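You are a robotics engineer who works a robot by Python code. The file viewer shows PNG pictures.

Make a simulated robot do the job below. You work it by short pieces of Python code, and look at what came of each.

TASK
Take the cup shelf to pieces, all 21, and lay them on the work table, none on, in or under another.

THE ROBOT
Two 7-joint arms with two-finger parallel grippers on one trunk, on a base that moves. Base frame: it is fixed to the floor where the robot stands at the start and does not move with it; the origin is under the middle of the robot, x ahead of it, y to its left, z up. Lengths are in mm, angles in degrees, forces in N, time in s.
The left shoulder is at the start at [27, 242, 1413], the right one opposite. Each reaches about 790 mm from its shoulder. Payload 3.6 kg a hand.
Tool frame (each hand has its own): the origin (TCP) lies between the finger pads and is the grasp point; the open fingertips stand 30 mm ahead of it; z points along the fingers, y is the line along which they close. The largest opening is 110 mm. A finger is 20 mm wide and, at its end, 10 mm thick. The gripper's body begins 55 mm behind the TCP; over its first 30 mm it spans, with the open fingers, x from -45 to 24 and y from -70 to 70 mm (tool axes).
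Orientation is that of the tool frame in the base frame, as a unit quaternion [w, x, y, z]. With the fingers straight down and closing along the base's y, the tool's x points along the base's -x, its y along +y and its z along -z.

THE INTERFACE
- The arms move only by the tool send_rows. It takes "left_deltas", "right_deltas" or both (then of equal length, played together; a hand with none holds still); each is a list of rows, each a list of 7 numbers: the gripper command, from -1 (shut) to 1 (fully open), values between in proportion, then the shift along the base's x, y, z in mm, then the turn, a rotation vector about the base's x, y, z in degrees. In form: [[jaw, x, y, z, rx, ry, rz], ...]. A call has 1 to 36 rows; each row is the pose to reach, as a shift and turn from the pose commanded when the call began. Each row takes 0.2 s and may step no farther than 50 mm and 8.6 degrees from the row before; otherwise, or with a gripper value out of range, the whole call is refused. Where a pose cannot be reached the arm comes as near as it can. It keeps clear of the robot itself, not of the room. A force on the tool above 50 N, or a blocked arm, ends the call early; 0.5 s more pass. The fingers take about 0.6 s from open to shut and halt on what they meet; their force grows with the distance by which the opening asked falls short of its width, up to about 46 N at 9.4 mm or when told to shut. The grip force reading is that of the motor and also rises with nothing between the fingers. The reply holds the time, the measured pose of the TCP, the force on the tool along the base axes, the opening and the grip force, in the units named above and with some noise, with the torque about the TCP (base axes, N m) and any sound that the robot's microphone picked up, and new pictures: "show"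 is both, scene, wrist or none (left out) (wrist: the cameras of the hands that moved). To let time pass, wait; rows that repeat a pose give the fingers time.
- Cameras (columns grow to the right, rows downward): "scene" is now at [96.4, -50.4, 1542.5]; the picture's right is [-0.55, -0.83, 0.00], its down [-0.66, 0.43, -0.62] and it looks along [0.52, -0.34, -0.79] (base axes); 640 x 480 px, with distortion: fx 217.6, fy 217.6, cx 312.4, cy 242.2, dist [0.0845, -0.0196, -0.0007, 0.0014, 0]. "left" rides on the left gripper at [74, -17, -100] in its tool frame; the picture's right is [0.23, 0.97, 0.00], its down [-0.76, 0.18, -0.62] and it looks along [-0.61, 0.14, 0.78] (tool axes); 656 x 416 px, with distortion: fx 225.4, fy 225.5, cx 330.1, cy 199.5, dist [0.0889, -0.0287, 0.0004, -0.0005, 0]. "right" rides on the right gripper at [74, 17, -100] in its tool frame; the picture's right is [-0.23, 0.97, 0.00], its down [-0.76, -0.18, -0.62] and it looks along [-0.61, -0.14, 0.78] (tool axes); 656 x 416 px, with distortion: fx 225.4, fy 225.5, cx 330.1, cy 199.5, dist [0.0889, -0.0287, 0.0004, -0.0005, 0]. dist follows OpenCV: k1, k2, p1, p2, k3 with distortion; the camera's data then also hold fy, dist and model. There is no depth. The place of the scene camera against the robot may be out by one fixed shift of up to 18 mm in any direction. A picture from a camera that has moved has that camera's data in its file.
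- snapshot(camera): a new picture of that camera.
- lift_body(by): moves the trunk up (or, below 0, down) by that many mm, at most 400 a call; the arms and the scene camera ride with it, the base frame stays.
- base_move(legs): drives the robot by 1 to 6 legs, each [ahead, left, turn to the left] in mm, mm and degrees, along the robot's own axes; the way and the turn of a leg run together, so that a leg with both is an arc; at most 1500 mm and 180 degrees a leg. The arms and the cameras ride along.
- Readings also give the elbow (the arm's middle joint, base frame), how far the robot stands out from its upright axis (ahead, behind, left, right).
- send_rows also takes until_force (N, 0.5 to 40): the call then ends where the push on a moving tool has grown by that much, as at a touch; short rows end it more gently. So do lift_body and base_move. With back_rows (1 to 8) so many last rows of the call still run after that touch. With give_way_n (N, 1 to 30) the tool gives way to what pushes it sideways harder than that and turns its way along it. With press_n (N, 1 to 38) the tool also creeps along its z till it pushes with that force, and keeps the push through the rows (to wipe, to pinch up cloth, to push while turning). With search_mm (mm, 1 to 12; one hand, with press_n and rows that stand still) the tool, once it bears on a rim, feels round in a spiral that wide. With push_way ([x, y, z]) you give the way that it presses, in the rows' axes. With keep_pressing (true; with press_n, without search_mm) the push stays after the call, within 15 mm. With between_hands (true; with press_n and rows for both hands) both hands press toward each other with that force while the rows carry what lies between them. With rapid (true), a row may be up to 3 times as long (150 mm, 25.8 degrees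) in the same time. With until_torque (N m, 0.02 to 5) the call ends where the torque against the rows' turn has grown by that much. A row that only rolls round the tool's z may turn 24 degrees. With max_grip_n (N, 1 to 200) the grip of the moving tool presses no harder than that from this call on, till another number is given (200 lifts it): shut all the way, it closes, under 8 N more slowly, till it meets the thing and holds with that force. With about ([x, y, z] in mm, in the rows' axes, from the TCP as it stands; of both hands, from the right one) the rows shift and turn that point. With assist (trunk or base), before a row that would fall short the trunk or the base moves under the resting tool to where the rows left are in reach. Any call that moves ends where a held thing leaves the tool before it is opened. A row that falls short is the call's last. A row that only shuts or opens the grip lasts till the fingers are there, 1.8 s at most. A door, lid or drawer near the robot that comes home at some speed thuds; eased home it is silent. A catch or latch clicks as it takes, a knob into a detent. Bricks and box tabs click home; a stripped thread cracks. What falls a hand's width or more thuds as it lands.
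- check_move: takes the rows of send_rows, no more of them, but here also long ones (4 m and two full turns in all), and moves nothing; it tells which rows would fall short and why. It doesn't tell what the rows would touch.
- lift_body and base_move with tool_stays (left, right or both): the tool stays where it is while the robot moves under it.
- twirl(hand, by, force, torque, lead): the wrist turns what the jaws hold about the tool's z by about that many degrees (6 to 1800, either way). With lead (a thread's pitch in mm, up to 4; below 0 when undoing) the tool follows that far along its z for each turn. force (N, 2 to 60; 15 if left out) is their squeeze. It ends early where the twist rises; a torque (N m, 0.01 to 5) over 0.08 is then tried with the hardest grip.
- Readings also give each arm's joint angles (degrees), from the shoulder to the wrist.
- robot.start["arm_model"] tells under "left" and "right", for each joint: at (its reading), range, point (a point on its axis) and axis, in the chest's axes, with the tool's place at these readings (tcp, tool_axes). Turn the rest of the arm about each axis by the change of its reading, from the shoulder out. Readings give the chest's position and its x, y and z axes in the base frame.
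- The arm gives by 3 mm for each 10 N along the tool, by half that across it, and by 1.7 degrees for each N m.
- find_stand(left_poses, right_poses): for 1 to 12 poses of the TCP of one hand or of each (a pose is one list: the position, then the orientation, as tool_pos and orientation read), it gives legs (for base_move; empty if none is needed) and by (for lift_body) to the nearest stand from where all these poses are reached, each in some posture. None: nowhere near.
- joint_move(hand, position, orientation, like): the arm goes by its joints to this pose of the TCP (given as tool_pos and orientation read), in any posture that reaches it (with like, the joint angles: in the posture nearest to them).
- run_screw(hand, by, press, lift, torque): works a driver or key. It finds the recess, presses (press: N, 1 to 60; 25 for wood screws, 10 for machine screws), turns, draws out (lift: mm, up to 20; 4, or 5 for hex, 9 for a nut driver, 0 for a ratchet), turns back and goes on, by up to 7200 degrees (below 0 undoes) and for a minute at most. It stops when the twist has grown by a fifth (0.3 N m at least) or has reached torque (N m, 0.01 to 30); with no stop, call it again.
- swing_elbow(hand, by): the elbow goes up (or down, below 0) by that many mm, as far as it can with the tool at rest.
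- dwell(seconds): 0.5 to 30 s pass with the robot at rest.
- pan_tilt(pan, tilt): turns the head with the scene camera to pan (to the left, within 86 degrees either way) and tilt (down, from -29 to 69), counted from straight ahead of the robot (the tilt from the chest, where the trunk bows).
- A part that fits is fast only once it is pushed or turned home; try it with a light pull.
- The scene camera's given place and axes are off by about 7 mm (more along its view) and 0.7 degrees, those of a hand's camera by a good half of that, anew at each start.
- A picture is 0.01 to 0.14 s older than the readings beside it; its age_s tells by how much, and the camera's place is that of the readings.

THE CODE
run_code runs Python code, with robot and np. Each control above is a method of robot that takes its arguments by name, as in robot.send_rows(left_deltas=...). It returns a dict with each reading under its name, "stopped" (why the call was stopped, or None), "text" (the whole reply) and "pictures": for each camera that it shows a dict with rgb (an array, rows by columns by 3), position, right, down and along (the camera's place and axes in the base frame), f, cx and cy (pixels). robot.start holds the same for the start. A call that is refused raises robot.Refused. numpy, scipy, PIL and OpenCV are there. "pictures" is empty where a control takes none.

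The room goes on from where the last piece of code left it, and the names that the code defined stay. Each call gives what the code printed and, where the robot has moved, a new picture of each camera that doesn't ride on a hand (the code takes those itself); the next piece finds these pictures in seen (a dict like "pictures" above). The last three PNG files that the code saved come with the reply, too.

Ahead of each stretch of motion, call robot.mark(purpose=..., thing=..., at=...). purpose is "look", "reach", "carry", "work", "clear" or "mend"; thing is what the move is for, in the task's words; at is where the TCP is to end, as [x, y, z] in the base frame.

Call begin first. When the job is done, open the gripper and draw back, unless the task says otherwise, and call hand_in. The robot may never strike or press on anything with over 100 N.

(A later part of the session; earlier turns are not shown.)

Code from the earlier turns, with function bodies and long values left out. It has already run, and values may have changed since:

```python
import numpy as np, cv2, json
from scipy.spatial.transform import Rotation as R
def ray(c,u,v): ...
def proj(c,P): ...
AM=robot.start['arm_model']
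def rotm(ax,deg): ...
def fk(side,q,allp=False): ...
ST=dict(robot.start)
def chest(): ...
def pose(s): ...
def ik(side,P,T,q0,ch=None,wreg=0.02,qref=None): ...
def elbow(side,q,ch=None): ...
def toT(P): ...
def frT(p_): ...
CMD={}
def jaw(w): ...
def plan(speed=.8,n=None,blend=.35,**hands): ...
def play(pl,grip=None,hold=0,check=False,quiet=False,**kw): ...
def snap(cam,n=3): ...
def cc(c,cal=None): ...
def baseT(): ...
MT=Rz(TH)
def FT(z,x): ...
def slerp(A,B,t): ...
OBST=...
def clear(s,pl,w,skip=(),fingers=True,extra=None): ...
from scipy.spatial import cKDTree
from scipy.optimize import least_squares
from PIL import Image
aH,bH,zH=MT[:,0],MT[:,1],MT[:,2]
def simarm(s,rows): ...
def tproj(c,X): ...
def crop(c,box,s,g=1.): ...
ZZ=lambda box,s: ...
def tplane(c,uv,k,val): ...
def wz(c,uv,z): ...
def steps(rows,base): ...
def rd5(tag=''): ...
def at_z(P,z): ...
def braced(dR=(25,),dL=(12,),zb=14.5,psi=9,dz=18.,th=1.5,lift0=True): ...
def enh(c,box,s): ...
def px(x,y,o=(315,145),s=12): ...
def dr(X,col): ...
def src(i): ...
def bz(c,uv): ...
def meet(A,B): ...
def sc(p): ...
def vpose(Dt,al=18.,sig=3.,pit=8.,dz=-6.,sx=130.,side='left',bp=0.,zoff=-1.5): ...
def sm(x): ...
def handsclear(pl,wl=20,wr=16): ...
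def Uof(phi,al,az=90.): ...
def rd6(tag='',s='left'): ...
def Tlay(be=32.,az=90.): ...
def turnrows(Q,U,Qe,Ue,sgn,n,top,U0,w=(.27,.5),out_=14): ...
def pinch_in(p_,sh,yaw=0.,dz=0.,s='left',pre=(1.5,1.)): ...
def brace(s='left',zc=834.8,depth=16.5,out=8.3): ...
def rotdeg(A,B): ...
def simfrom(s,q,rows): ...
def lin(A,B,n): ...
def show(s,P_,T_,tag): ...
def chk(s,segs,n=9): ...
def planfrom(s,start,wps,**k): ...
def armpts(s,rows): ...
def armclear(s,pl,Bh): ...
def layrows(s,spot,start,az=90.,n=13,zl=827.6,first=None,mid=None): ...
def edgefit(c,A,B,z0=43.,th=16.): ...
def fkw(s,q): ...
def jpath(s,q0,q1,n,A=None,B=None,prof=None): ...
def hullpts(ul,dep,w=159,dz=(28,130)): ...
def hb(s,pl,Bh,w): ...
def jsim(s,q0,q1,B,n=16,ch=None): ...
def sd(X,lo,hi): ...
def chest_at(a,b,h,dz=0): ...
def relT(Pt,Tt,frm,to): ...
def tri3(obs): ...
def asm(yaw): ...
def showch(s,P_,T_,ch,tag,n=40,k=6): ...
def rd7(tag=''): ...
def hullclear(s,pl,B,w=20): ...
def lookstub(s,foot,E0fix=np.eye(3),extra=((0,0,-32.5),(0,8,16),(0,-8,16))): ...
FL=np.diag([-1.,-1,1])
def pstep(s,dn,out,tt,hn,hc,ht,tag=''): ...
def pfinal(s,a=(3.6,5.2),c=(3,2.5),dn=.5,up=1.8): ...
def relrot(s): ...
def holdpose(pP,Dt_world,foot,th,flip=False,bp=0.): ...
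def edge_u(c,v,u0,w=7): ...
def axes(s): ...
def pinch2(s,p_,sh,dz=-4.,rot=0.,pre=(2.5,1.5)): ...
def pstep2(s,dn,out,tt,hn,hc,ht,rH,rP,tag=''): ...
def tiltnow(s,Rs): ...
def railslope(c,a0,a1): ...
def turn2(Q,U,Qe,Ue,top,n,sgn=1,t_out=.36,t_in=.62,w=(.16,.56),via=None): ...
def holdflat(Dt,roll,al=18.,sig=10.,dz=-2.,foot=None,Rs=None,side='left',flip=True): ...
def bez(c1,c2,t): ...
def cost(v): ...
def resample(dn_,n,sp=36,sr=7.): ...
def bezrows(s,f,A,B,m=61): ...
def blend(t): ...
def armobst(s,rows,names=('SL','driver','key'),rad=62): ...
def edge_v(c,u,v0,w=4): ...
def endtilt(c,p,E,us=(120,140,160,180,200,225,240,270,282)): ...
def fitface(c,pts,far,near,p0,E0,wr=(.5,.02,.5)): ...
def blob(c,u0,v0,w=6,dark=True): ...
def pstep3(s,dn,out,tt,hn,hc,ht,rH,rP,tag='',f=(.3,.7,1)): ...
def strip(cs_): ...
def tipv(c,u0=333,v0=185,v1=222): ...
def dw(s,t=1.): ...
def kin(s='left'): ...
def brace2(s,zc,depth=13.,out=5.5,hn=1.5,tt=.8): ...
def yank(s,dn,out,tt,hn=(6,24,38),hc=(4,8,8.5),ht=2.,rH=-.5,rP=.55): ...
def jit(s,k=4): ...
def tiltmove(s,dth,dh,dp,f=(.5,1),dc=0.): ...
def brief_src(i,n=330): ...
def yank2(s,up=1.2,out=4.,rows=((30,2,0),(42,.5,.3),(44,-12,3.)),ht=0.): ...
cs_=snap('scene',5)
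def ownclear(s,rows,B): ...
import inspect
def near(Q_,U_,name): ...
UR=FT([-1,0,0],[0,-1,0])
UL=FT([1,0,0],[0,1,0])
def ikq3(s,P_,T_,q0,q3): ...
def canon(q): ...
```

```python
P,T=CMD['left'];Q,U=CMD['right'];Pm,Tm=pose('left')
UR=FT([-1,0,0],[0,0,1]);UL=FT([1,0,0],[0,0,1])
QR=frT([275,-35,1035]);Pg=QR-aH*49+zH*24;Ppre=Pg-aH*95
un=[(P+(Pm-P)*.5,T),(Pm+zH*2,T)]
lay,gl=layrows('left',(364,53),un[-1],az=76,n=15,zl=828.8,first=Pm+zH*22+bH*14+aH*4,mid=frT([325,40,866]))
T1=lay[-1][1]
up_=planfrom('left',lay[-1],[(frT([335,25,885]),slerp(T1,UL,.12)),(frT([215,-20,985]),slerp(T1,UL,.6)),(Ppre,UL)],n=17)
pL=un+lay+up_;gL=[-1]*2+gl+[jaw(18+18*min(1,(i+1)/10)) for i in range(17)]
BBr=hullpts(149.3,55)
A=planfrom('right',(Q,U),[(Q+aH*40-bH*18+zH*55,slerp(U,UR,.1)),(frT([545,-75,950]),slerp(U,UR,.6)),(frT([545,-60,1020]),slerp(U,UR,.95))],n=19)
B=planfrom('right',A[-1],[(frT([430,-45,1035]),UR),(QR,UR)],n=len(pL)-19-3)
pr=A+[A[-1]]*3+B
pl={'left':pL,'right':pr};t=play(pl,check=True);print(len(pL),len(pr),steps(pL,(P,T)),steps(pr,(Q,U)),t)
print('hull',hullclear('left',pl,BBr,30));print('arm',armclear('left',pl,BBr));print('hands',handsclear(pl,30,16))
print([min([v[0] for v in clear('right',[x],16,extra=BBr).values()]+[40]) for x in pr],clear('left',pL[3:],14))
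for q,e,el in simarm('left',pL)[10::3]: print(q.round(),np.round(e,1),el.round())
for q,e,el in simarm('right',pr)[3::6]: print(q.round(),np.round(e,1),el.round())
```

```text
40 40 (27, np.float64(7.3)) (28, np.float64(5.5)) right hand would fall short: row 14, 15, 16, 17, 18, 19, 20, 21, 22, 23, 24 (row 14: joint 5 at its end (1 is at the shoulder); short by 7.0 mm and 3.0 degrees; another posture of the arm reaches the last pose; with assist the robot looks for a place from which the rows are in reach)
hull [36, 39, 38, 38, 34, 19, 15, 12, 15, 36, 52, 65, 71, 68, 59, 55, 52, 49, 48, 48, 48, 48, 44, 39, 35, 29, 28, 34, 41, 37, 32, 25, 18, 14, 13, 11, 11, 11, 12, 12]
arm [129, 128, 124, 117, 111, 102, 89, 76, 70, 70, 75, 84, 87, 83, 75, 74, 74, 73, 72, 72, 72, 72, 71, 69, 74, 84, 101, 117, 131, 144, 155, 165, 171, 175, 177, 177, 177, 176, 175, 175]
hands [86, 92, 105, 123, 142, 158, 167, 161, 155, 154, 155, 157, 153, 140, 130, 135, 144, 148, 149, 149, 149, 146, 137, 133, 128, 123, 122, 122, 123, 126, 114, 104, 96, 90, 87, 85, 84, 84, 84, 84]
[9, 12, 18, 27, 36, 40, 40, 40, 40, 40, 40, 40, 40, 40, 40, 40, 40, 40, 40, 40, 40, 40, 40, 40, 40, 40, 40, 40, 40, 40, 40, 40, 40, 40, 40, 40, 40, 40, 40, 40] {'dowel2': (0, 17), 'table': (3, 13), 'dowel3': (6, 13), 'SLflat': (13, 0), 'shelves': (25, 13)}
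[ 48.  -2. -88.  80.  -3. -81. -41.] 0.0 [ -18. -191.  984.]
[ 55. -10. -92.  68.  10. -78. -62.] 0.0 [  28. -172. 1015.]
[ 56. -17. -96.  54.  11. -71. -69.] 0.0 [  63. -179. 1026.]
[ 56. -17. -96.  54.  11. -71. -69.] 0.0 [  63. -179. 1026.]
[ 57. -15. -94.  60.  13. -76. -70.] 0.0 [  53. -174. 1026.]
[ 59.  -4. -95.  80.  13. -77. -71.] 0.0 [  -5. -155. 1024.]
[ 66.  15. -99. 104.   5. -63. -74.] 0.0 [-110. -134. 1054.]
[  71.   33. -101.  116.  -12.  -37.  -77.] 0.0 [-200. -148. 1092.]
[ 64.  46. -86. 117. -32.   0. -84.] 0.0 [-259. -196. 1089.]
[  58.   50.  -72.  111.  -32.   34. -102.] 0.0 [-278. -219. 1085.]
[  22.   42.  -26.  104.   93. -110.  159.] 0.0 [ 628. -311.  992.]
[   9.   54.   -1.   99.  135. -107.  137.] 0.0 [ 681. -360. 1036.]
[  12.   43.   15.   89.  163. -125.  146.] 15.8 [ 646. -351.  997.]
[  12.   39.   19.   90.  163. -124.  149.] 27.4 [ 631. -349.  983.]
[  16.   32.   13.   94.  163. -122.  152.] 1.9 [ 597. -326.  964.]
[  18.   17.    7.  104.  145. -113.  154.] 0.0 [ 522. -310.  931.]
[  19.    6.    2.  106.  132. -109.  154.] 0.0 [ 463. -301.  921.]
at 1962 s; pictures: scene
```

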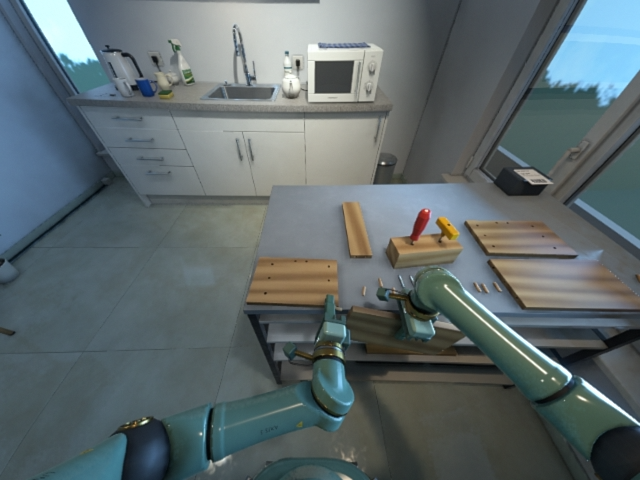

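```python
lay,gl=layrows('left',(338,126),un[-1],az=78,n=16,zl=828.8,first=Pm+zH*22+bH*16+aH*1,mid=frT([305,100,866]))
T1=lay[-1][1]
up_=planfrom('left',lay[-1],[(frT([310,85,885]),slerp(T1,UL,.1)),(frT([200,0,980]),slerp(T1,UL,.6)),(Ppre-aH*25-zH*8,slerp(T1,UL,.97)),(Ppre,UL)],n=19)
pL=un+lay+up_;gL=[-1]*2+gl+[jaw(18+18*min(1,(i+1)/10)) for i in range(19)]
Uw=slerp(U,UR,.55)
A=planfrom('right',(Q,U),[(Q+aH*50-bH*20+zH*35,slerp(U,UR,.05)),(frT([550,-75,900]),slerp(U,UR,.3)),(frT([550,-60,1000]),Uw)],n=18)
B=planfrom('right',A[-1],[(frT([450,-45,1035]),slerp(U,UR,.8)),(QR,UR)],n=len(pL)-18-6)
pr=A+[A[-1]]*6+B
pl={'left':pL,'right':pr};t=play(pl,check=True);print(len(pL),len(pr),steps(pL,(P,T)),steps(pr,(Q,U)),t)
h=hullclear('left',pl,BBr,30);print('hull',h);print('arm',min(armclear('left',pl,BBr)),'hands',min(handsclear(pl,30,16)))
print('tip',[round(float(cKDTree(BBr@U_.T+Q_).query(P_-T_[:,0]*33)[0])) for (P_,T_),(Q_,U_) in zip(pL[:14],pr)])
print([min([v[0] for v in clear('right',[x],16,extra=BBr).values()]+[40]) for x in pr[:6]],clear('right',pr[6:],16,extra=BBr),clear('left',pL[3:],14))
for q,e,el in simarm('left',pL)[13::4]: print(q.round(),np.round(e,1),el.round())
for q,e,el in simarm('right',pr)[5::6]: print(q.round(),np.round(e,1),el.round())
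```

```text
43 43 (27, np.float64(6.8)) (22, np.float64(3.7)) every row is in reach
hull [36, 40, 40, 43, 44, 57, 59, 52, 55, 49, 44, 49, 59, 54, 59, 68, 79, 85, 85, 85, 85, 85, 82, 75, 75, 77, 84, 86, 90, 94, 93, 95, 94, 80, 67, 57, 51, 49, 48, 49, 36, 18, 12]
arm 50 hands 84
tip [13, 20, 33, 56, 76, 86, 92, 101, 111, 128, 147, 168, 188, 207]
[9, 12, 17, 23, 29, 36] {} {'table': (3, 14), 'SLflat': (11, 0), 'dowel3': (11, 18), 'shelves': (25, 14), 'railF': (26, 18), 'dowel2': (28, 18)}
[ 60.  -7. -91.  63.   9. -69. -59.] 0.0 [  12. -154. 1031.]
[ 62. -20. -98.  37.  13. -55. -74.] 0.0 [  80. -169. 1051.]
[ 62. -20. -98.  37.  13. -55. -74.] 0.0 [  80. -169. 1051.]
[ 63. -11. -95.  57.  15. -65. -73.] 0.0 [  33. -148. 1048.]
[ 67.  13. -97.  95.   8. -60. -75.] 0.0 [-100. -129. 1061.]
[ 70.  35. -99. 112. -14. -31. -78.] 0.0 [-209. -154. 1092.]
[ 58.  50. -77. 114. -32.  15. -93.] 0.0 [-278. -220. 1084.]
[  58.   51.  -70.  110.  -32.   41. -106.] 0.0 [-282. -223. 1088.]
[  19.   46.  -23.  104.   95. -108.  155.] 0.0 [ 645. -325. 1004.]
[  10.   60.   -3.  102.  130. -107.  140.] 0.0 [ 697. -359. 1061.]
[  15.   63.   -1.   96.  151. -110.  139.] 0.0 [ 706. -349. 1081.]
[  15.   63.   -1.   96.  151. -110.  139.] 0.0 [ 706. -349. 1081.]
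[  18.   55.   -3.  100.  154. -104.  141.] 0.0 [ 683. -335. 1047.]
[ 20.  40.  -8. 106. 146. -93. 142.] 0.0 [ 623. -313.  987.]
[ 21.  24. -14. 106. 135. -85. 139.] 0.0 [ 550. -298.  946.]
at 1962 s; pictures: scene
```

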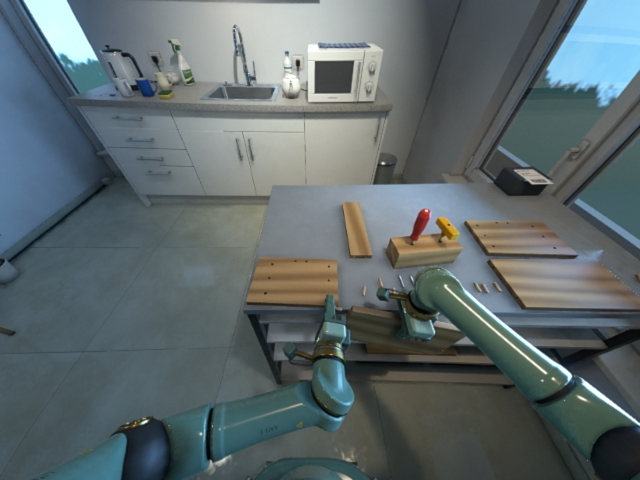

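```python
k=24;robot.mark(purpose='carry',thing='dowel',at=frT([338,126,829]).round().tolist())
r=play({'left':pL[:k],'right':pr[:k]},grip={'left':gL[:k]},quiet=True);print(r['stopped'],'short' in r['text'],[l for l in r['text'].split('\n') if 'sound' in l]);cA=snap('left',3);rd7()
if not r['stopped'] and 'short' not in r['text']:
    robot.mark(purpose='reach',thing='lower board',at=Pg.round().tolist())
    r=play({'left':pL[k:],'right':pr[k:]},grip={'left':gL[k:]},quiet=True);print(r['stopped'],'short' in r['text'],ST['left_joint angles'],ST['right_joint angles']);rd7()
cL=snap('left',4);Image.fromarray(crop(cL,(150,0,500,280),4,.7)).save('a.png');Image.fromarray(crop(cA,(200,60,460,260),4,.7)).save('b.png')
cs=snap('scene',5);Image.fromarray(crop(cs,(200,180,520,400),4,.8)).save('s.png')
```

```text
None False []
 1968.0 R [ 0.4 -0.3 -5.7] [ 0.02 -0.09  0.02] L [-0.  -0.3  0.2] [-0.01  0.02  0.01] pR [550.2 -59.6 999.2] pL [336.2 121.6 845.2] w 18.0 15.7
None False [51.7, 49.5, -62.5, 110.3, -40.8, 41.3, -99.4] [21.6, 24.4, -13.8, 106.9, 134.7, -84.2, 139.7]
 1972.3 R [-0.4  0.1 -4.7] [ 0.04 -0.14 -0.03] L [ 0.5 -0.1  0.5] [-0.01  0.03  0.  ] pR [ 274.5  -33.2 1035.8] pL [ 130.3  -34.8 1058.4] w 36.0 15.7
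at 1972 s; pictures: scene, a.png, b.png, s.png
```

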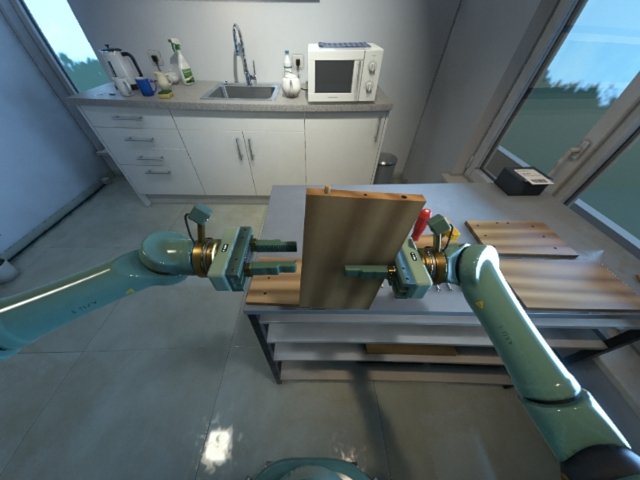

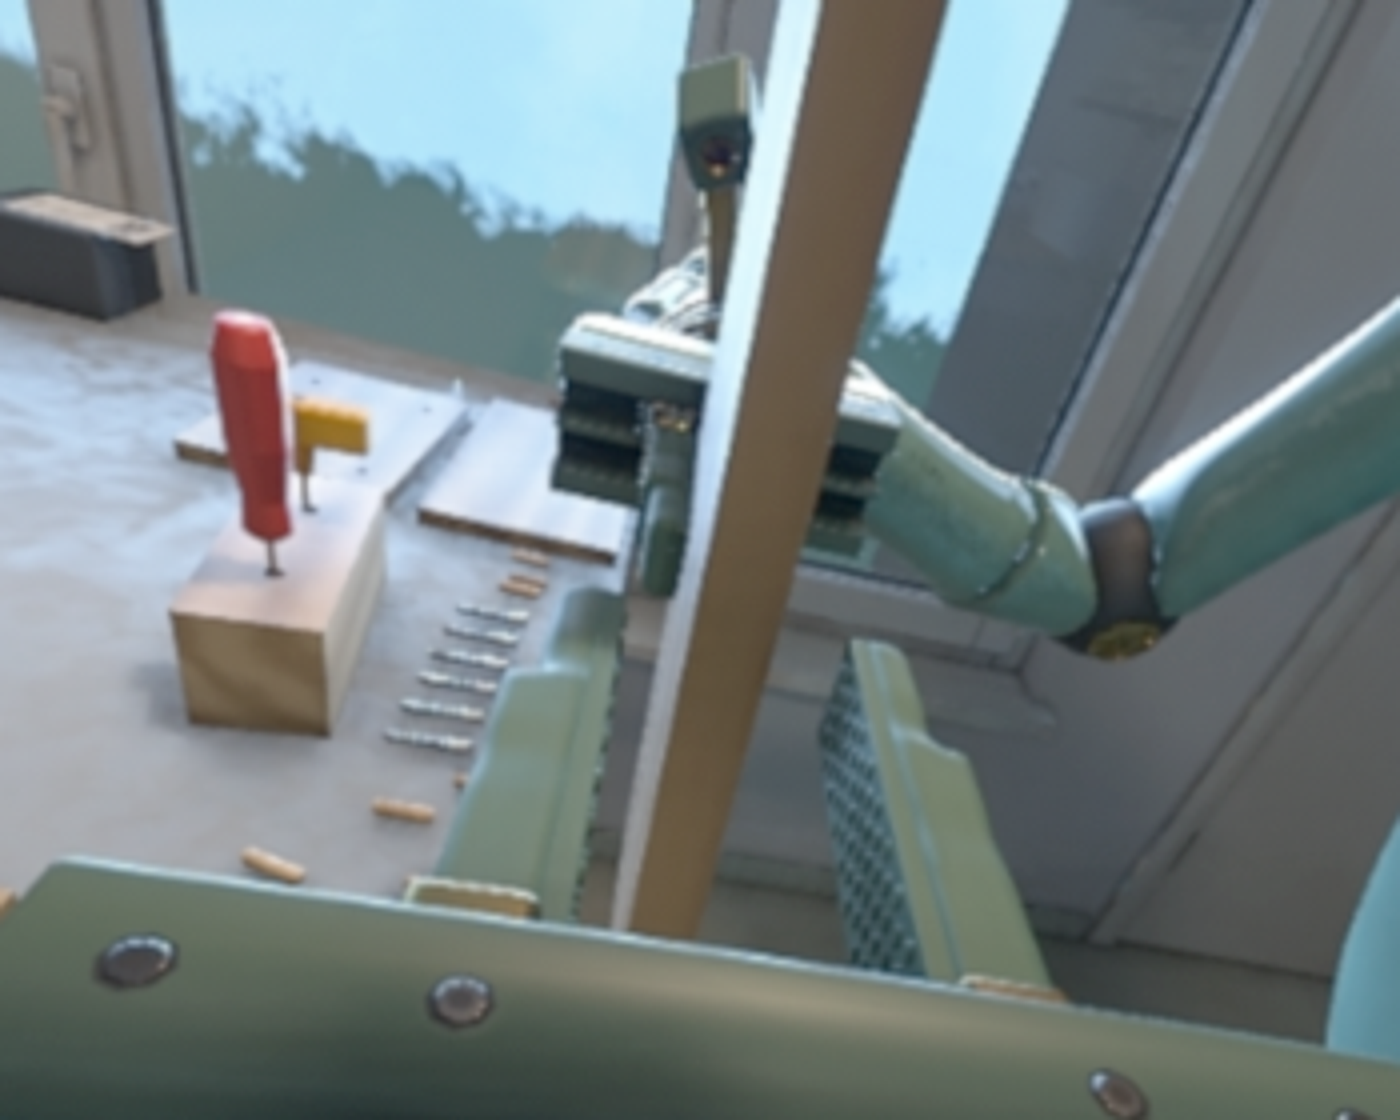

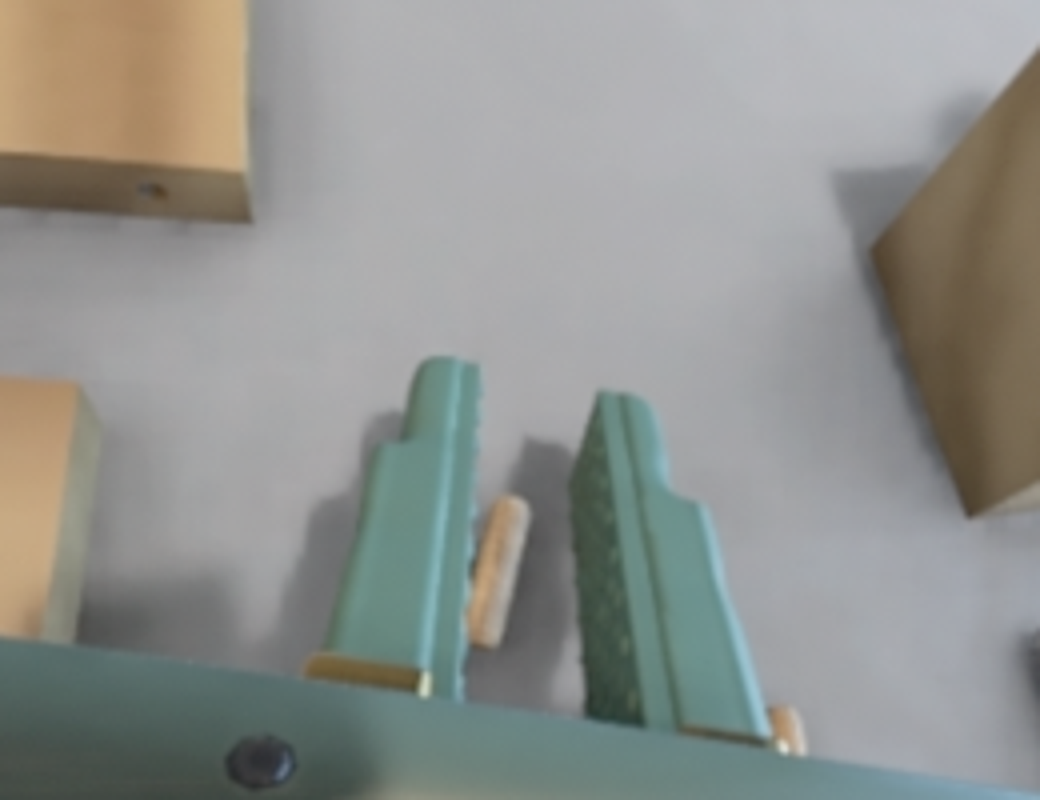

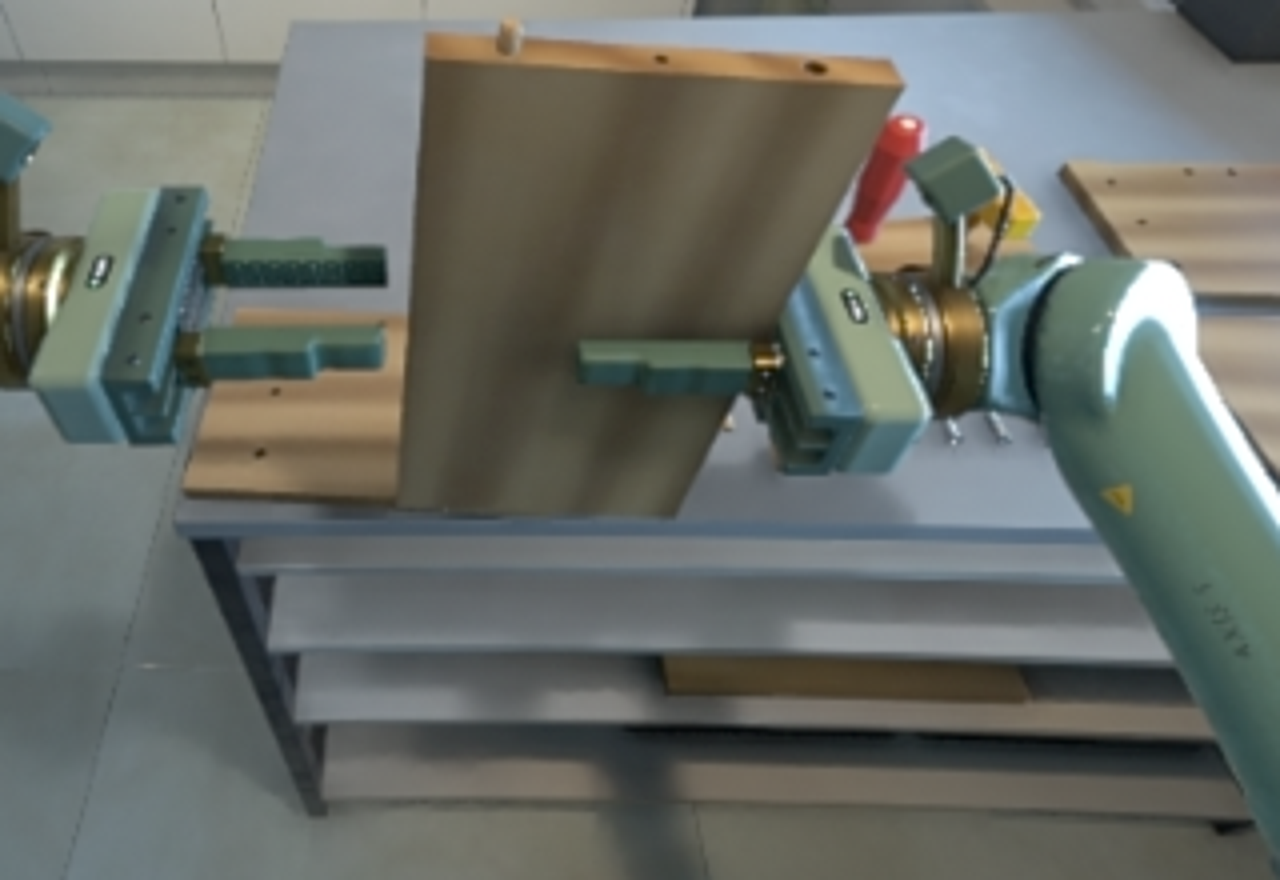

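```python
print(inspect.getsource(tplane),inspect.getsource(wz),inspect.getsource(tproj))
Z4=ZZ((150,0),4);Zs=ZZ((200,180),4)
ym=edgefit(cL,[Z4(822,0),Z4(735,440),Z4(632,930)],[Z4(946,0),Z4(838,410),Z4(695,935)],z0=40.);print(ym)
Pm,Tm=pose('left');Qm,Um=pose('right');print('edge by kinematics',(Tm.T@(Qm+Um@np.array([0,0,104.])-Pm)).round(1),(Tm.T@Um).round(3))
print('dowel',[wz(cA,ZZ((200,60),4)(*u),805).round(1) for u in((514,500),(484,640))],'rail',wz(cA,ZZ((200,60),4)(252,222),801).round(1),'SL',wz(cA,ZZ((200,60),4)(78,381),817).round(1),'block',wz(cA,ZZ((200,60),4)(968,516),801).round(1))
Image.fromarray(crop(cs,(280,180,440,320),9,.7)).save('s.png')
```

```text
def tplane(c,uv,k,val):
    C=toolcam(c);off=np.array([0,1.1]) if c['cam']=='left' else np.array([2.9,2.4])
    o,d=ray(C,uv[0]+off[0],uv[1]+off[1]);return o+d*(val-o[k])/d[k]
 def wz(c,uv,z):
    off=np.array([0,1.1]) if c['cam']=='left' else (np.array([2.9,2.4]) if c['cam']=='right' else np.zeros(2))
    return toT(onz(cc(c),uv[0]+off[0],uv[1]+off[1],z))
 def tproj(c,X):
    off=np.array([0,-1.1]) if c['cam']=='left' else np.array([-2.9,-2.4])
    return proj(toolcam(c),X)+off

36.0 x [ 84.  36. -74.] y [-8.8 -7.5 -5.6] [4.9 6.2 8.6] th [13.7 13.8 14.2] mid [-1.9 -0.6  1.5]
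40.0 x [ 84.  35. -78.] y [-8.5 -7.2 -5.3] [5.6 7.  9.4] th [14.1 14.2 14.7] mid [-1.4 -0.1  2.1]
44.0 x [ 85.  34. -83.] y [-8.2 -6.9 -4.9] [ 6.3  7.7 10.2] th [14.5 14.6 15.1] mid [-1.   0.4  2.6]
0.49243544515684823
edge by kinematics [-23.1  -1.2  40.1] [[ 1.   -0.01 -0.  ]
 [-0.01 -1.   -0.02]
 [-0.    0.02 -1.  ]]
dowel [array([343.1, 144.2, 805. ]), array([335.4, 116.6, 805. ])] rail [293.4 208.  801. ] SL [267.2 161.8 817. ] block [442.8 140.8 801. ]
at 1972 s; pictures: s.png
```

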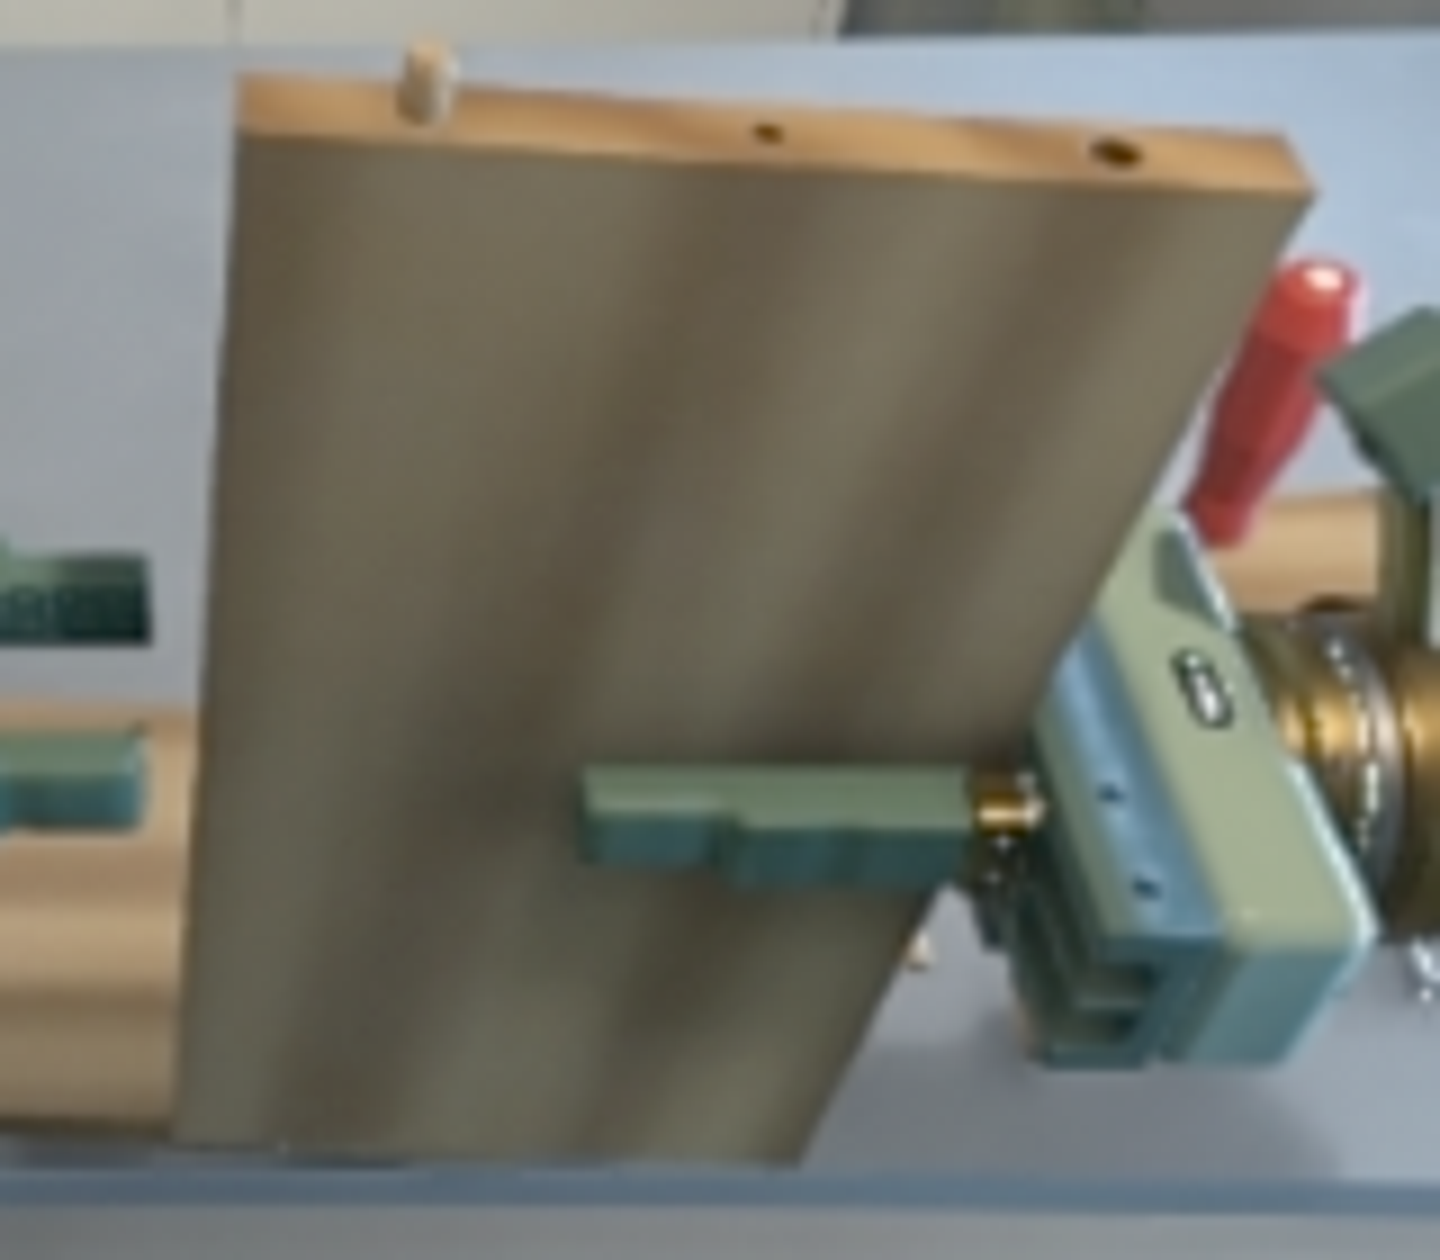

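```python
Image.fromarray(crop(cA,(0,0,656,416),2,.8)).save('a.png')
for X in([309,183,801],[380,183,801],[380,483,817],[265,162,817],[440,138,801]):
    Pm,Tm=cA['tool'];print(X,(tproj(cA,np.array([Tm.T@(frT(X)-Pm)]))[0]*2).round())
Image.fromarray(crop(cL,(0,0,656,416),2,.8)).save('b.png')
cR=snap('right',4);Image.fromarray(crop(cR,(0,0,656,416),2,.8)).save('c.png')
```

```text
[309, 183, 801] [565. 285.]
[380, 183, 801] [731. 289.]
[380, 483, 817] [ 678. -196.]
[265, 162, 817] [431. 309.]
[440, 138, 801] [879. 384.]
at 1972 s; pictures: a.png, b.png, c.png
```

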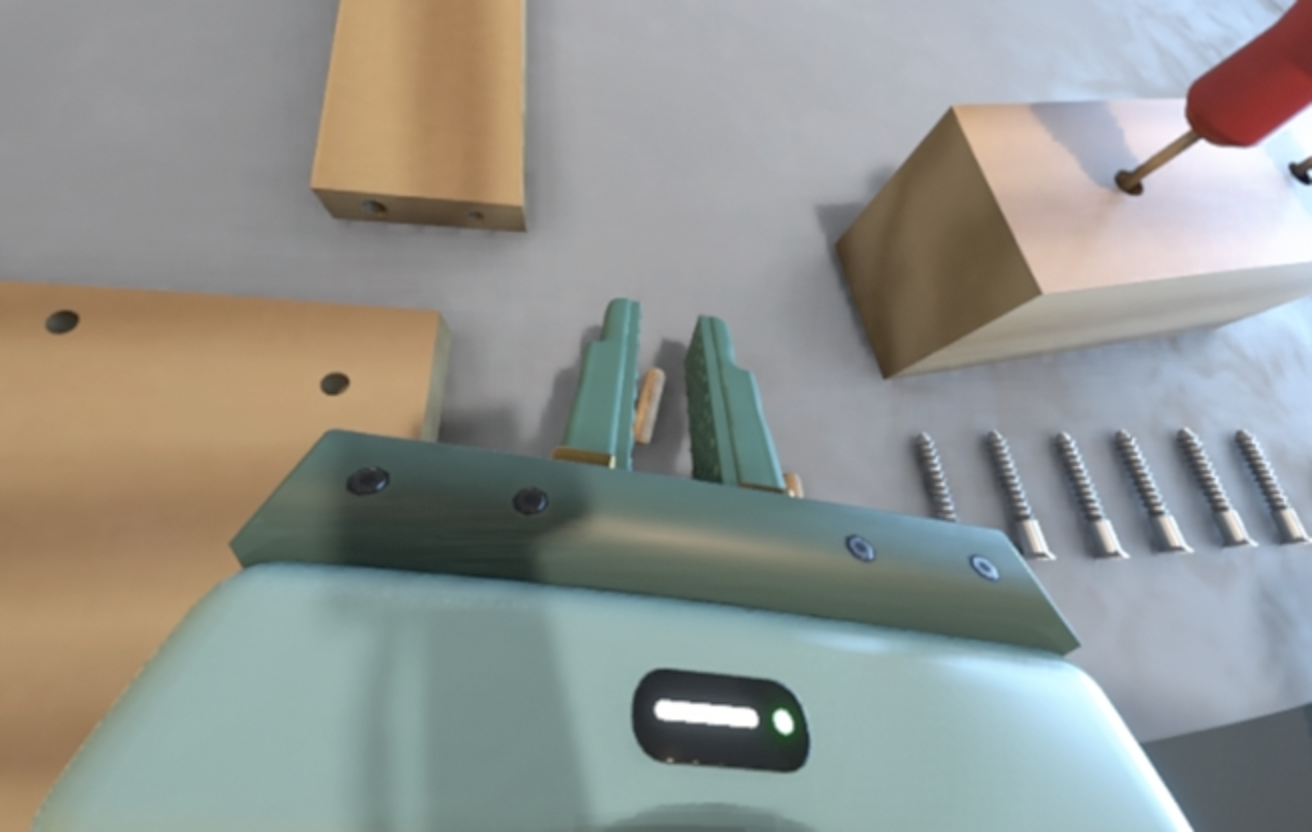

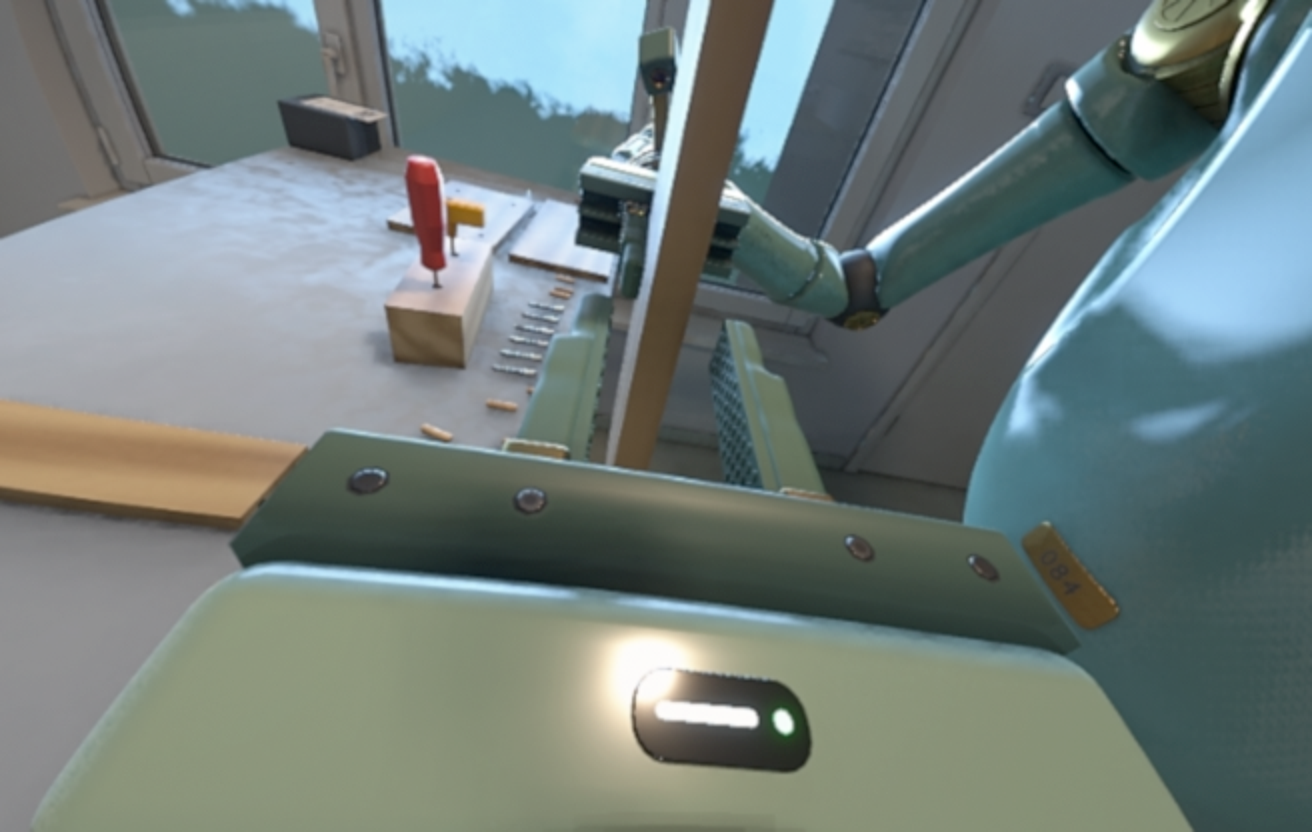

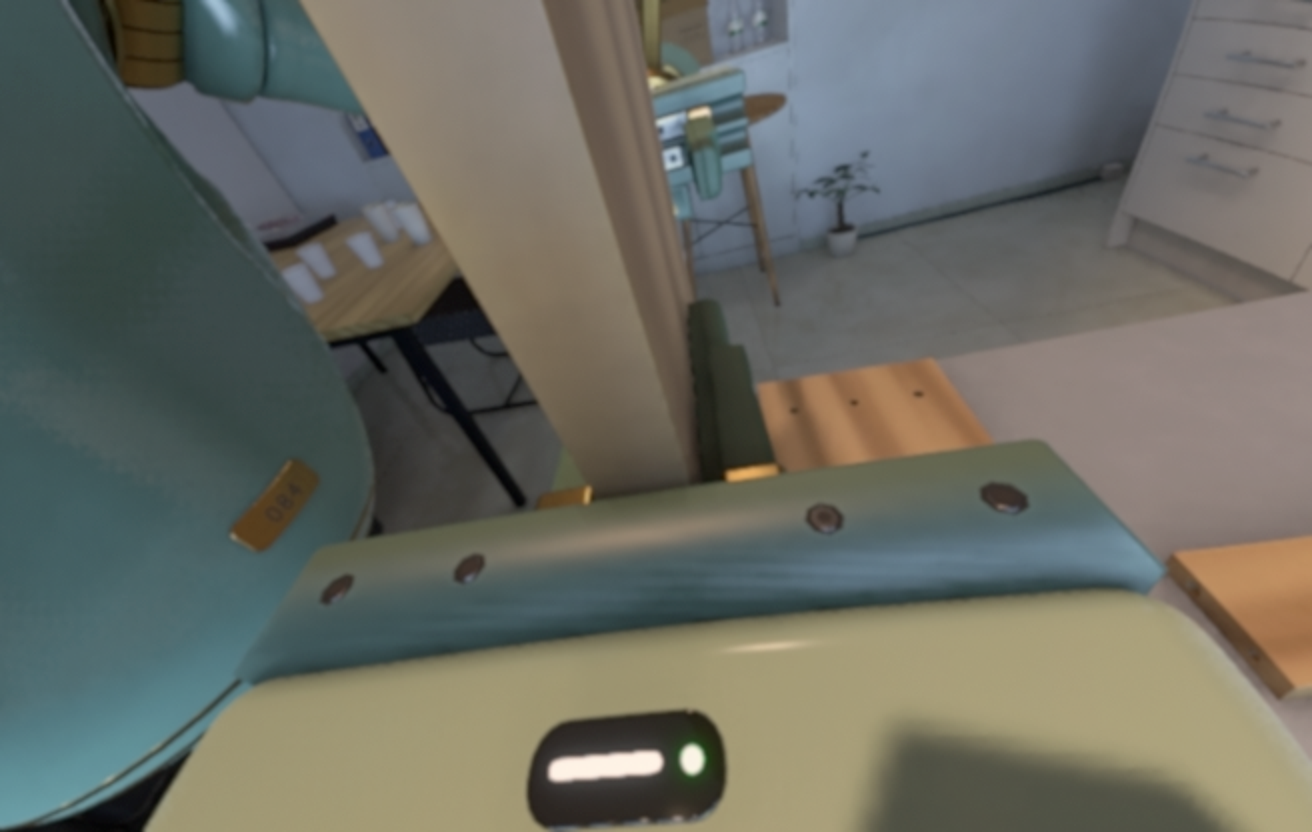

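```python
h2=lambda u:(u[0]/2-.5,u[1]/2-.5)
print('cA',[wz(cA,h2(u),z).round().tolist() for u,z in(((333,220),801),((525,231),801),((311,188),817),((523,206),817),((340,0),817),((526,0),817))])
print('cL',[wz(cL,h2(u),z).round().tolist() for u,z in(((305,447),817),((243,517),817),((0,400),817),((0,492),817))])
print('cR',[wz(cR,h2(u),z).round().tolist() for u,z in(((1168,553),817),((1293,682),817),((1311,538),817),((932,358),817))])
Z_=ZZ((200,200),4);print('scene before',[(wz(cs_,Z_(*u),z)+[6.5,6,0]).round().tolist() for u,z in(((600,230),801),((690,228),801),((570,10),817),((635,10),817),((548,240),817),((778,272),801))])
Image.fromarray(crop(cs_,(200,180,520,400),4,.8)).save('s.png')
print(r['text'])
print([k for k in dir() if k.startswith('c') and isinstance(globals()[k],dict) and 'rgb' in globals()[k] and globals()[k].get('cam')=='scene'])
```

```text
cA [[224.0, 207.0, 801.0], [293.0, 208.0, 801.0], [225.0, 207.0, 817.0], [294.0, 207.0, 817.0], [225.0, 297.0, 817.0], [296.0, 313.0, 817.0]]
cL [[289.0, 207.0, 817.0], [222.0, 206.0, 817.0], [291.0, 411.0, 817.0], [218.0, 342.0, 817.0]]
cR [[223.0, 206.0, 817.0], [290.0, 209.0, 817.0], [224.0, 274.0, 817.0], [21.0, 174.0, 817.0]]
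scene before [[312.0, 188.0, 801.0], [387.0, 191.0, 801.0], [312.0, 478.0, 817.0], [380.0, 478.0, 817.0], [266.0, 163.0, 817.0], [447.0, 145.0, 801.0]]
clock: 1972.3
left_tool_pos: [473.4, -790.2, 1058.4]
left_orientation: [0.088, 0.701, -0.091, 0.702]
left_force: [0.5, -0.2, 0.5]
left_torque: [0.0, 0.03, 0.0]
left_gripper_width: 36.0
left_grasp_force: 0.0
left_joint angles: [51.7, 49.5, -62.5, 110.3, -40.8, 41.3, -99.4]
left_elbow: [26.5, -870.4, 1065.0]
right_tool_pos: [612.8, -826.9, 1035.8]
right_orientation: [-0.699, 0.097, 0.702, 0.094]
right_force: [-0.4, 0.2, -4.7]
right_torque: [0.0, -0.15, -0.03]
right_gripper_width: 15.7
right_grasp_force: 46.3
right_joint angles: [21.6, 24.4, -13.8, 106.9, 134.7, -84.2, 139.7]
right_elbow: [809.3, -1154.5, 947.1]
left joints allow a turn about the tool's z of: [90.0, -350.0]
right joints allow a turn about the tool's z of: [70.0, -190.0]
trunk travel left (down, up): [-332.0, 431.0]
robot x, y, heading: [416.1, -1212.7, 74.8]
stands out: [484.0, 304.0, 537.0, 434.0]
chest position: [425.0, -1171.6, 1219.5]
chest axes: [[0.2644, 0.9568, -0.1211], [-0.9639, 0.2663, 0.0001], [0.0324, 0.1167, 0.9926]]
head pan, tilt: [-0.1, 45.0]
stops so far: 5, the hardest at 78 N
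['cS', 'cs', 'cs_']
at 1972 s; pictures: s.png
```

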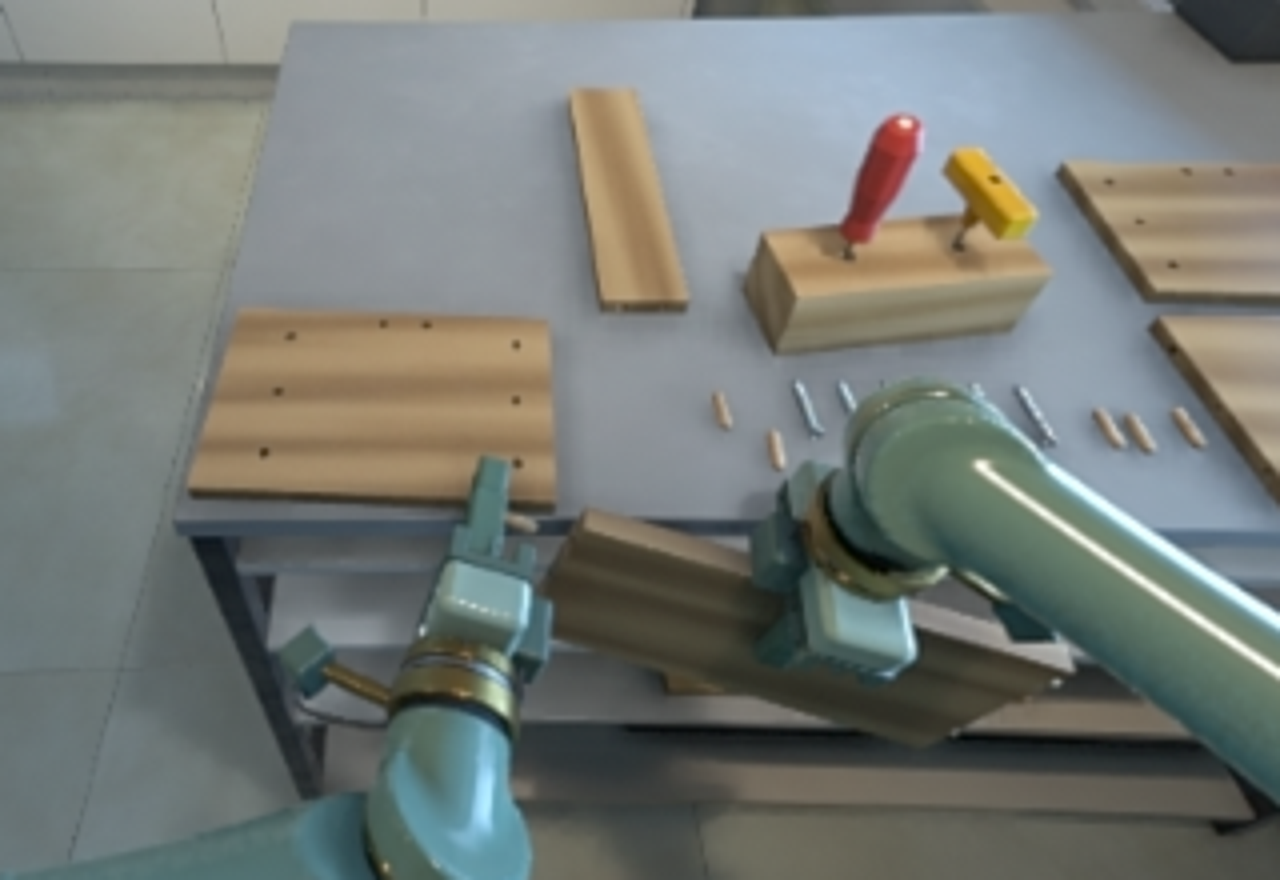

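```python
OBST['railF']=([220,205,801],[296,507,817]);OBST['dowel4']=([330,112,801],[348,149,809])
Z9=ZZ((280,180),9)
def onb(c,uv,b):
    o,d=ray(cc(c),uv[0],uv[1]);o=toT(o)+[6.5,6,0];d=d@MT;return o+d*(b-o[1])/d[1]
X=[onb(cs,Z9(*u),-41.2) for u in((238,137),(1316,194),(172,1140),(803,1163),(585,768),(968,768))];print(np.round(X,1))
ang=lambda p,q:np.degrees(np.arctan2(q[2]-p[2],q[0]-p[0]))
print(ang(X[0],X[1]),ang(X[2],X[3]),ang(X[2],X[0])-90,ang(X[3],X[1])-90,'finger',ang(X[4],X[5]))
# a pose fit of the near face
def f(x):
    Rb=MT@rotm([0,1,0],x[3]);Rb=Rb@R.from_rotvec(np.radians([x[4],0,x[5]])).as_matrix()
    W=np.array([frT(x[:3])+Rb@np.array(p,float) for p in((-79.5,0,149),(79.5,0,149),(-79.5,0,-149),(79.5,0,-149))])
    return np.r_[(proj(cc(cs),W)-np.array([Z9(*u) for u in((238,137),(1316,194),(172,1140),(803,1163))])).ravel(),x[4]*.3,x[5]*.3]
s_=least_squares(f,[245,-45,1035,0,0,0]);print(s_.x.round(1),s_.fun.round(1))
Pm,Tm=pose('left');Qm,Um=pose('right');print((MT.T@Um).round(3),(MT.T@Tm).round(3))
Zr=lambda u,v:(u/2-.5,v/2-.5)
print([tplane(cR,Zr(*u),1,y).round(1).tolist() for u,y in(((302,0),-8),((575,460),-8),((545,0),8),((685,470),8))])
```

```text
[[ 178.   -41.2 1194.9]
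 [ 335.4  -41.2 1184.8]
 [ 156.5  -41.2  896.7]
 [ 317.   -41.2  888.6]
 [ 244.7  -41.2 1048.4]
 [ 319.5  -41.2 1049.6]]
-3.672870109235522 -2.907732422357041 -4.125227849587333 -3.5565529165267975 finger 0.9467278591519562
[ 240.6  -46.6 1040.5    3.9   -0.1    0.4] [-0.1 -0.   0.1 -0.1  0.5 -0.  -0.5  0.1 -0.   0.1]
[[-0.01  0.   -1.  ]
 [ 0.    1.    0.  ]
 [ 1.   -0.   -0.01]] [[-0.    0.01  1.  ]
 [-0.   -1.    0.01]
 [ 1.   -0.    0.  ]]
[[85.0, -8.0, -61.5], [36.3, -8.0, -57.3], [81.5, 8.0, -67.4], [39.9, 8.0, -65.3]]
at 1972 s; pictures: none, as the robot has not moved
```

```python
P,T=CMD['left'];Pm,Tm=pose('left');dC=P-Pm
Tg=rotm(bH,4.4)@UL;print((MT.T@Tg).round(3))
Pg=frT([225.3,-33.7,1062.2])+dC;zg=Tg[:,2]
robot.mark(purpose='reach',thing='lower board',at=Pg.round().tolist())
rows=plan(left=[(Pg-zg*62,slerp(T,Tg,.9)),(Pg-zg*30,Tg),(Pg-zg*7,Tg)],n=6)['left']
if abs((MT.T@Tg)[2,2]+.077)<.01:
    r=play({'left':rows},grip={'left':[jaw(36)]*3+[jaw(32),jaw(28),jaw(24)]},quiet=True);print(r['stopped']);rd7()
    if not r['stopped'] and np.linalg.norm(ST['left_force'])<3:
        r=play({'left':[(Pg+zg*d,Tg) for d in(-3,0,2.5,5,7.5)]},quiet=True,until_force=3.);print(r['stopped']);rd7()
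cs=snap('scene',5);Image.fromarray(crop(cs,(280,180,440,320),7,.7)).save('s.png')
cL=snap('left',4);Image.fromarray(crop(cL,(0,0,656,416),2,.8)).save('a.png')
```

```text
[[ 0.08 -0.    1.  ]
 [-0.   -1.    0.  ]
 [ 1.   -0.   -0.08]]
None
 1973.9 R [-0.2  0.  -5.3] [-0.01 -0.14  0.  ] L [ 0.4 -0.5  0.1] [0.01 0.02 0.02] pR [ 274.5  -33.3 1035.8] pL [ 217.1  -32.6 1061.7] w 24.0 15.7
stopped in row 5 (left hand): the force on the tool changed by as much as was asked; the commanded pose now lies on the row's line, as far along as the tool got
 1975.3 R [ 0.3 -1.5 -5.2] [ 0.02 -0.15  0.  ] L [-0.9  0.1 -0.8] [-0.01 -0.    0.  ] pR [ 274.8  -33.6 1035.5] pL [ 226.3  -32.8 1064.3] w 24.0 15.7
at 1975 s; pictures: scene, s.png, a.png
```

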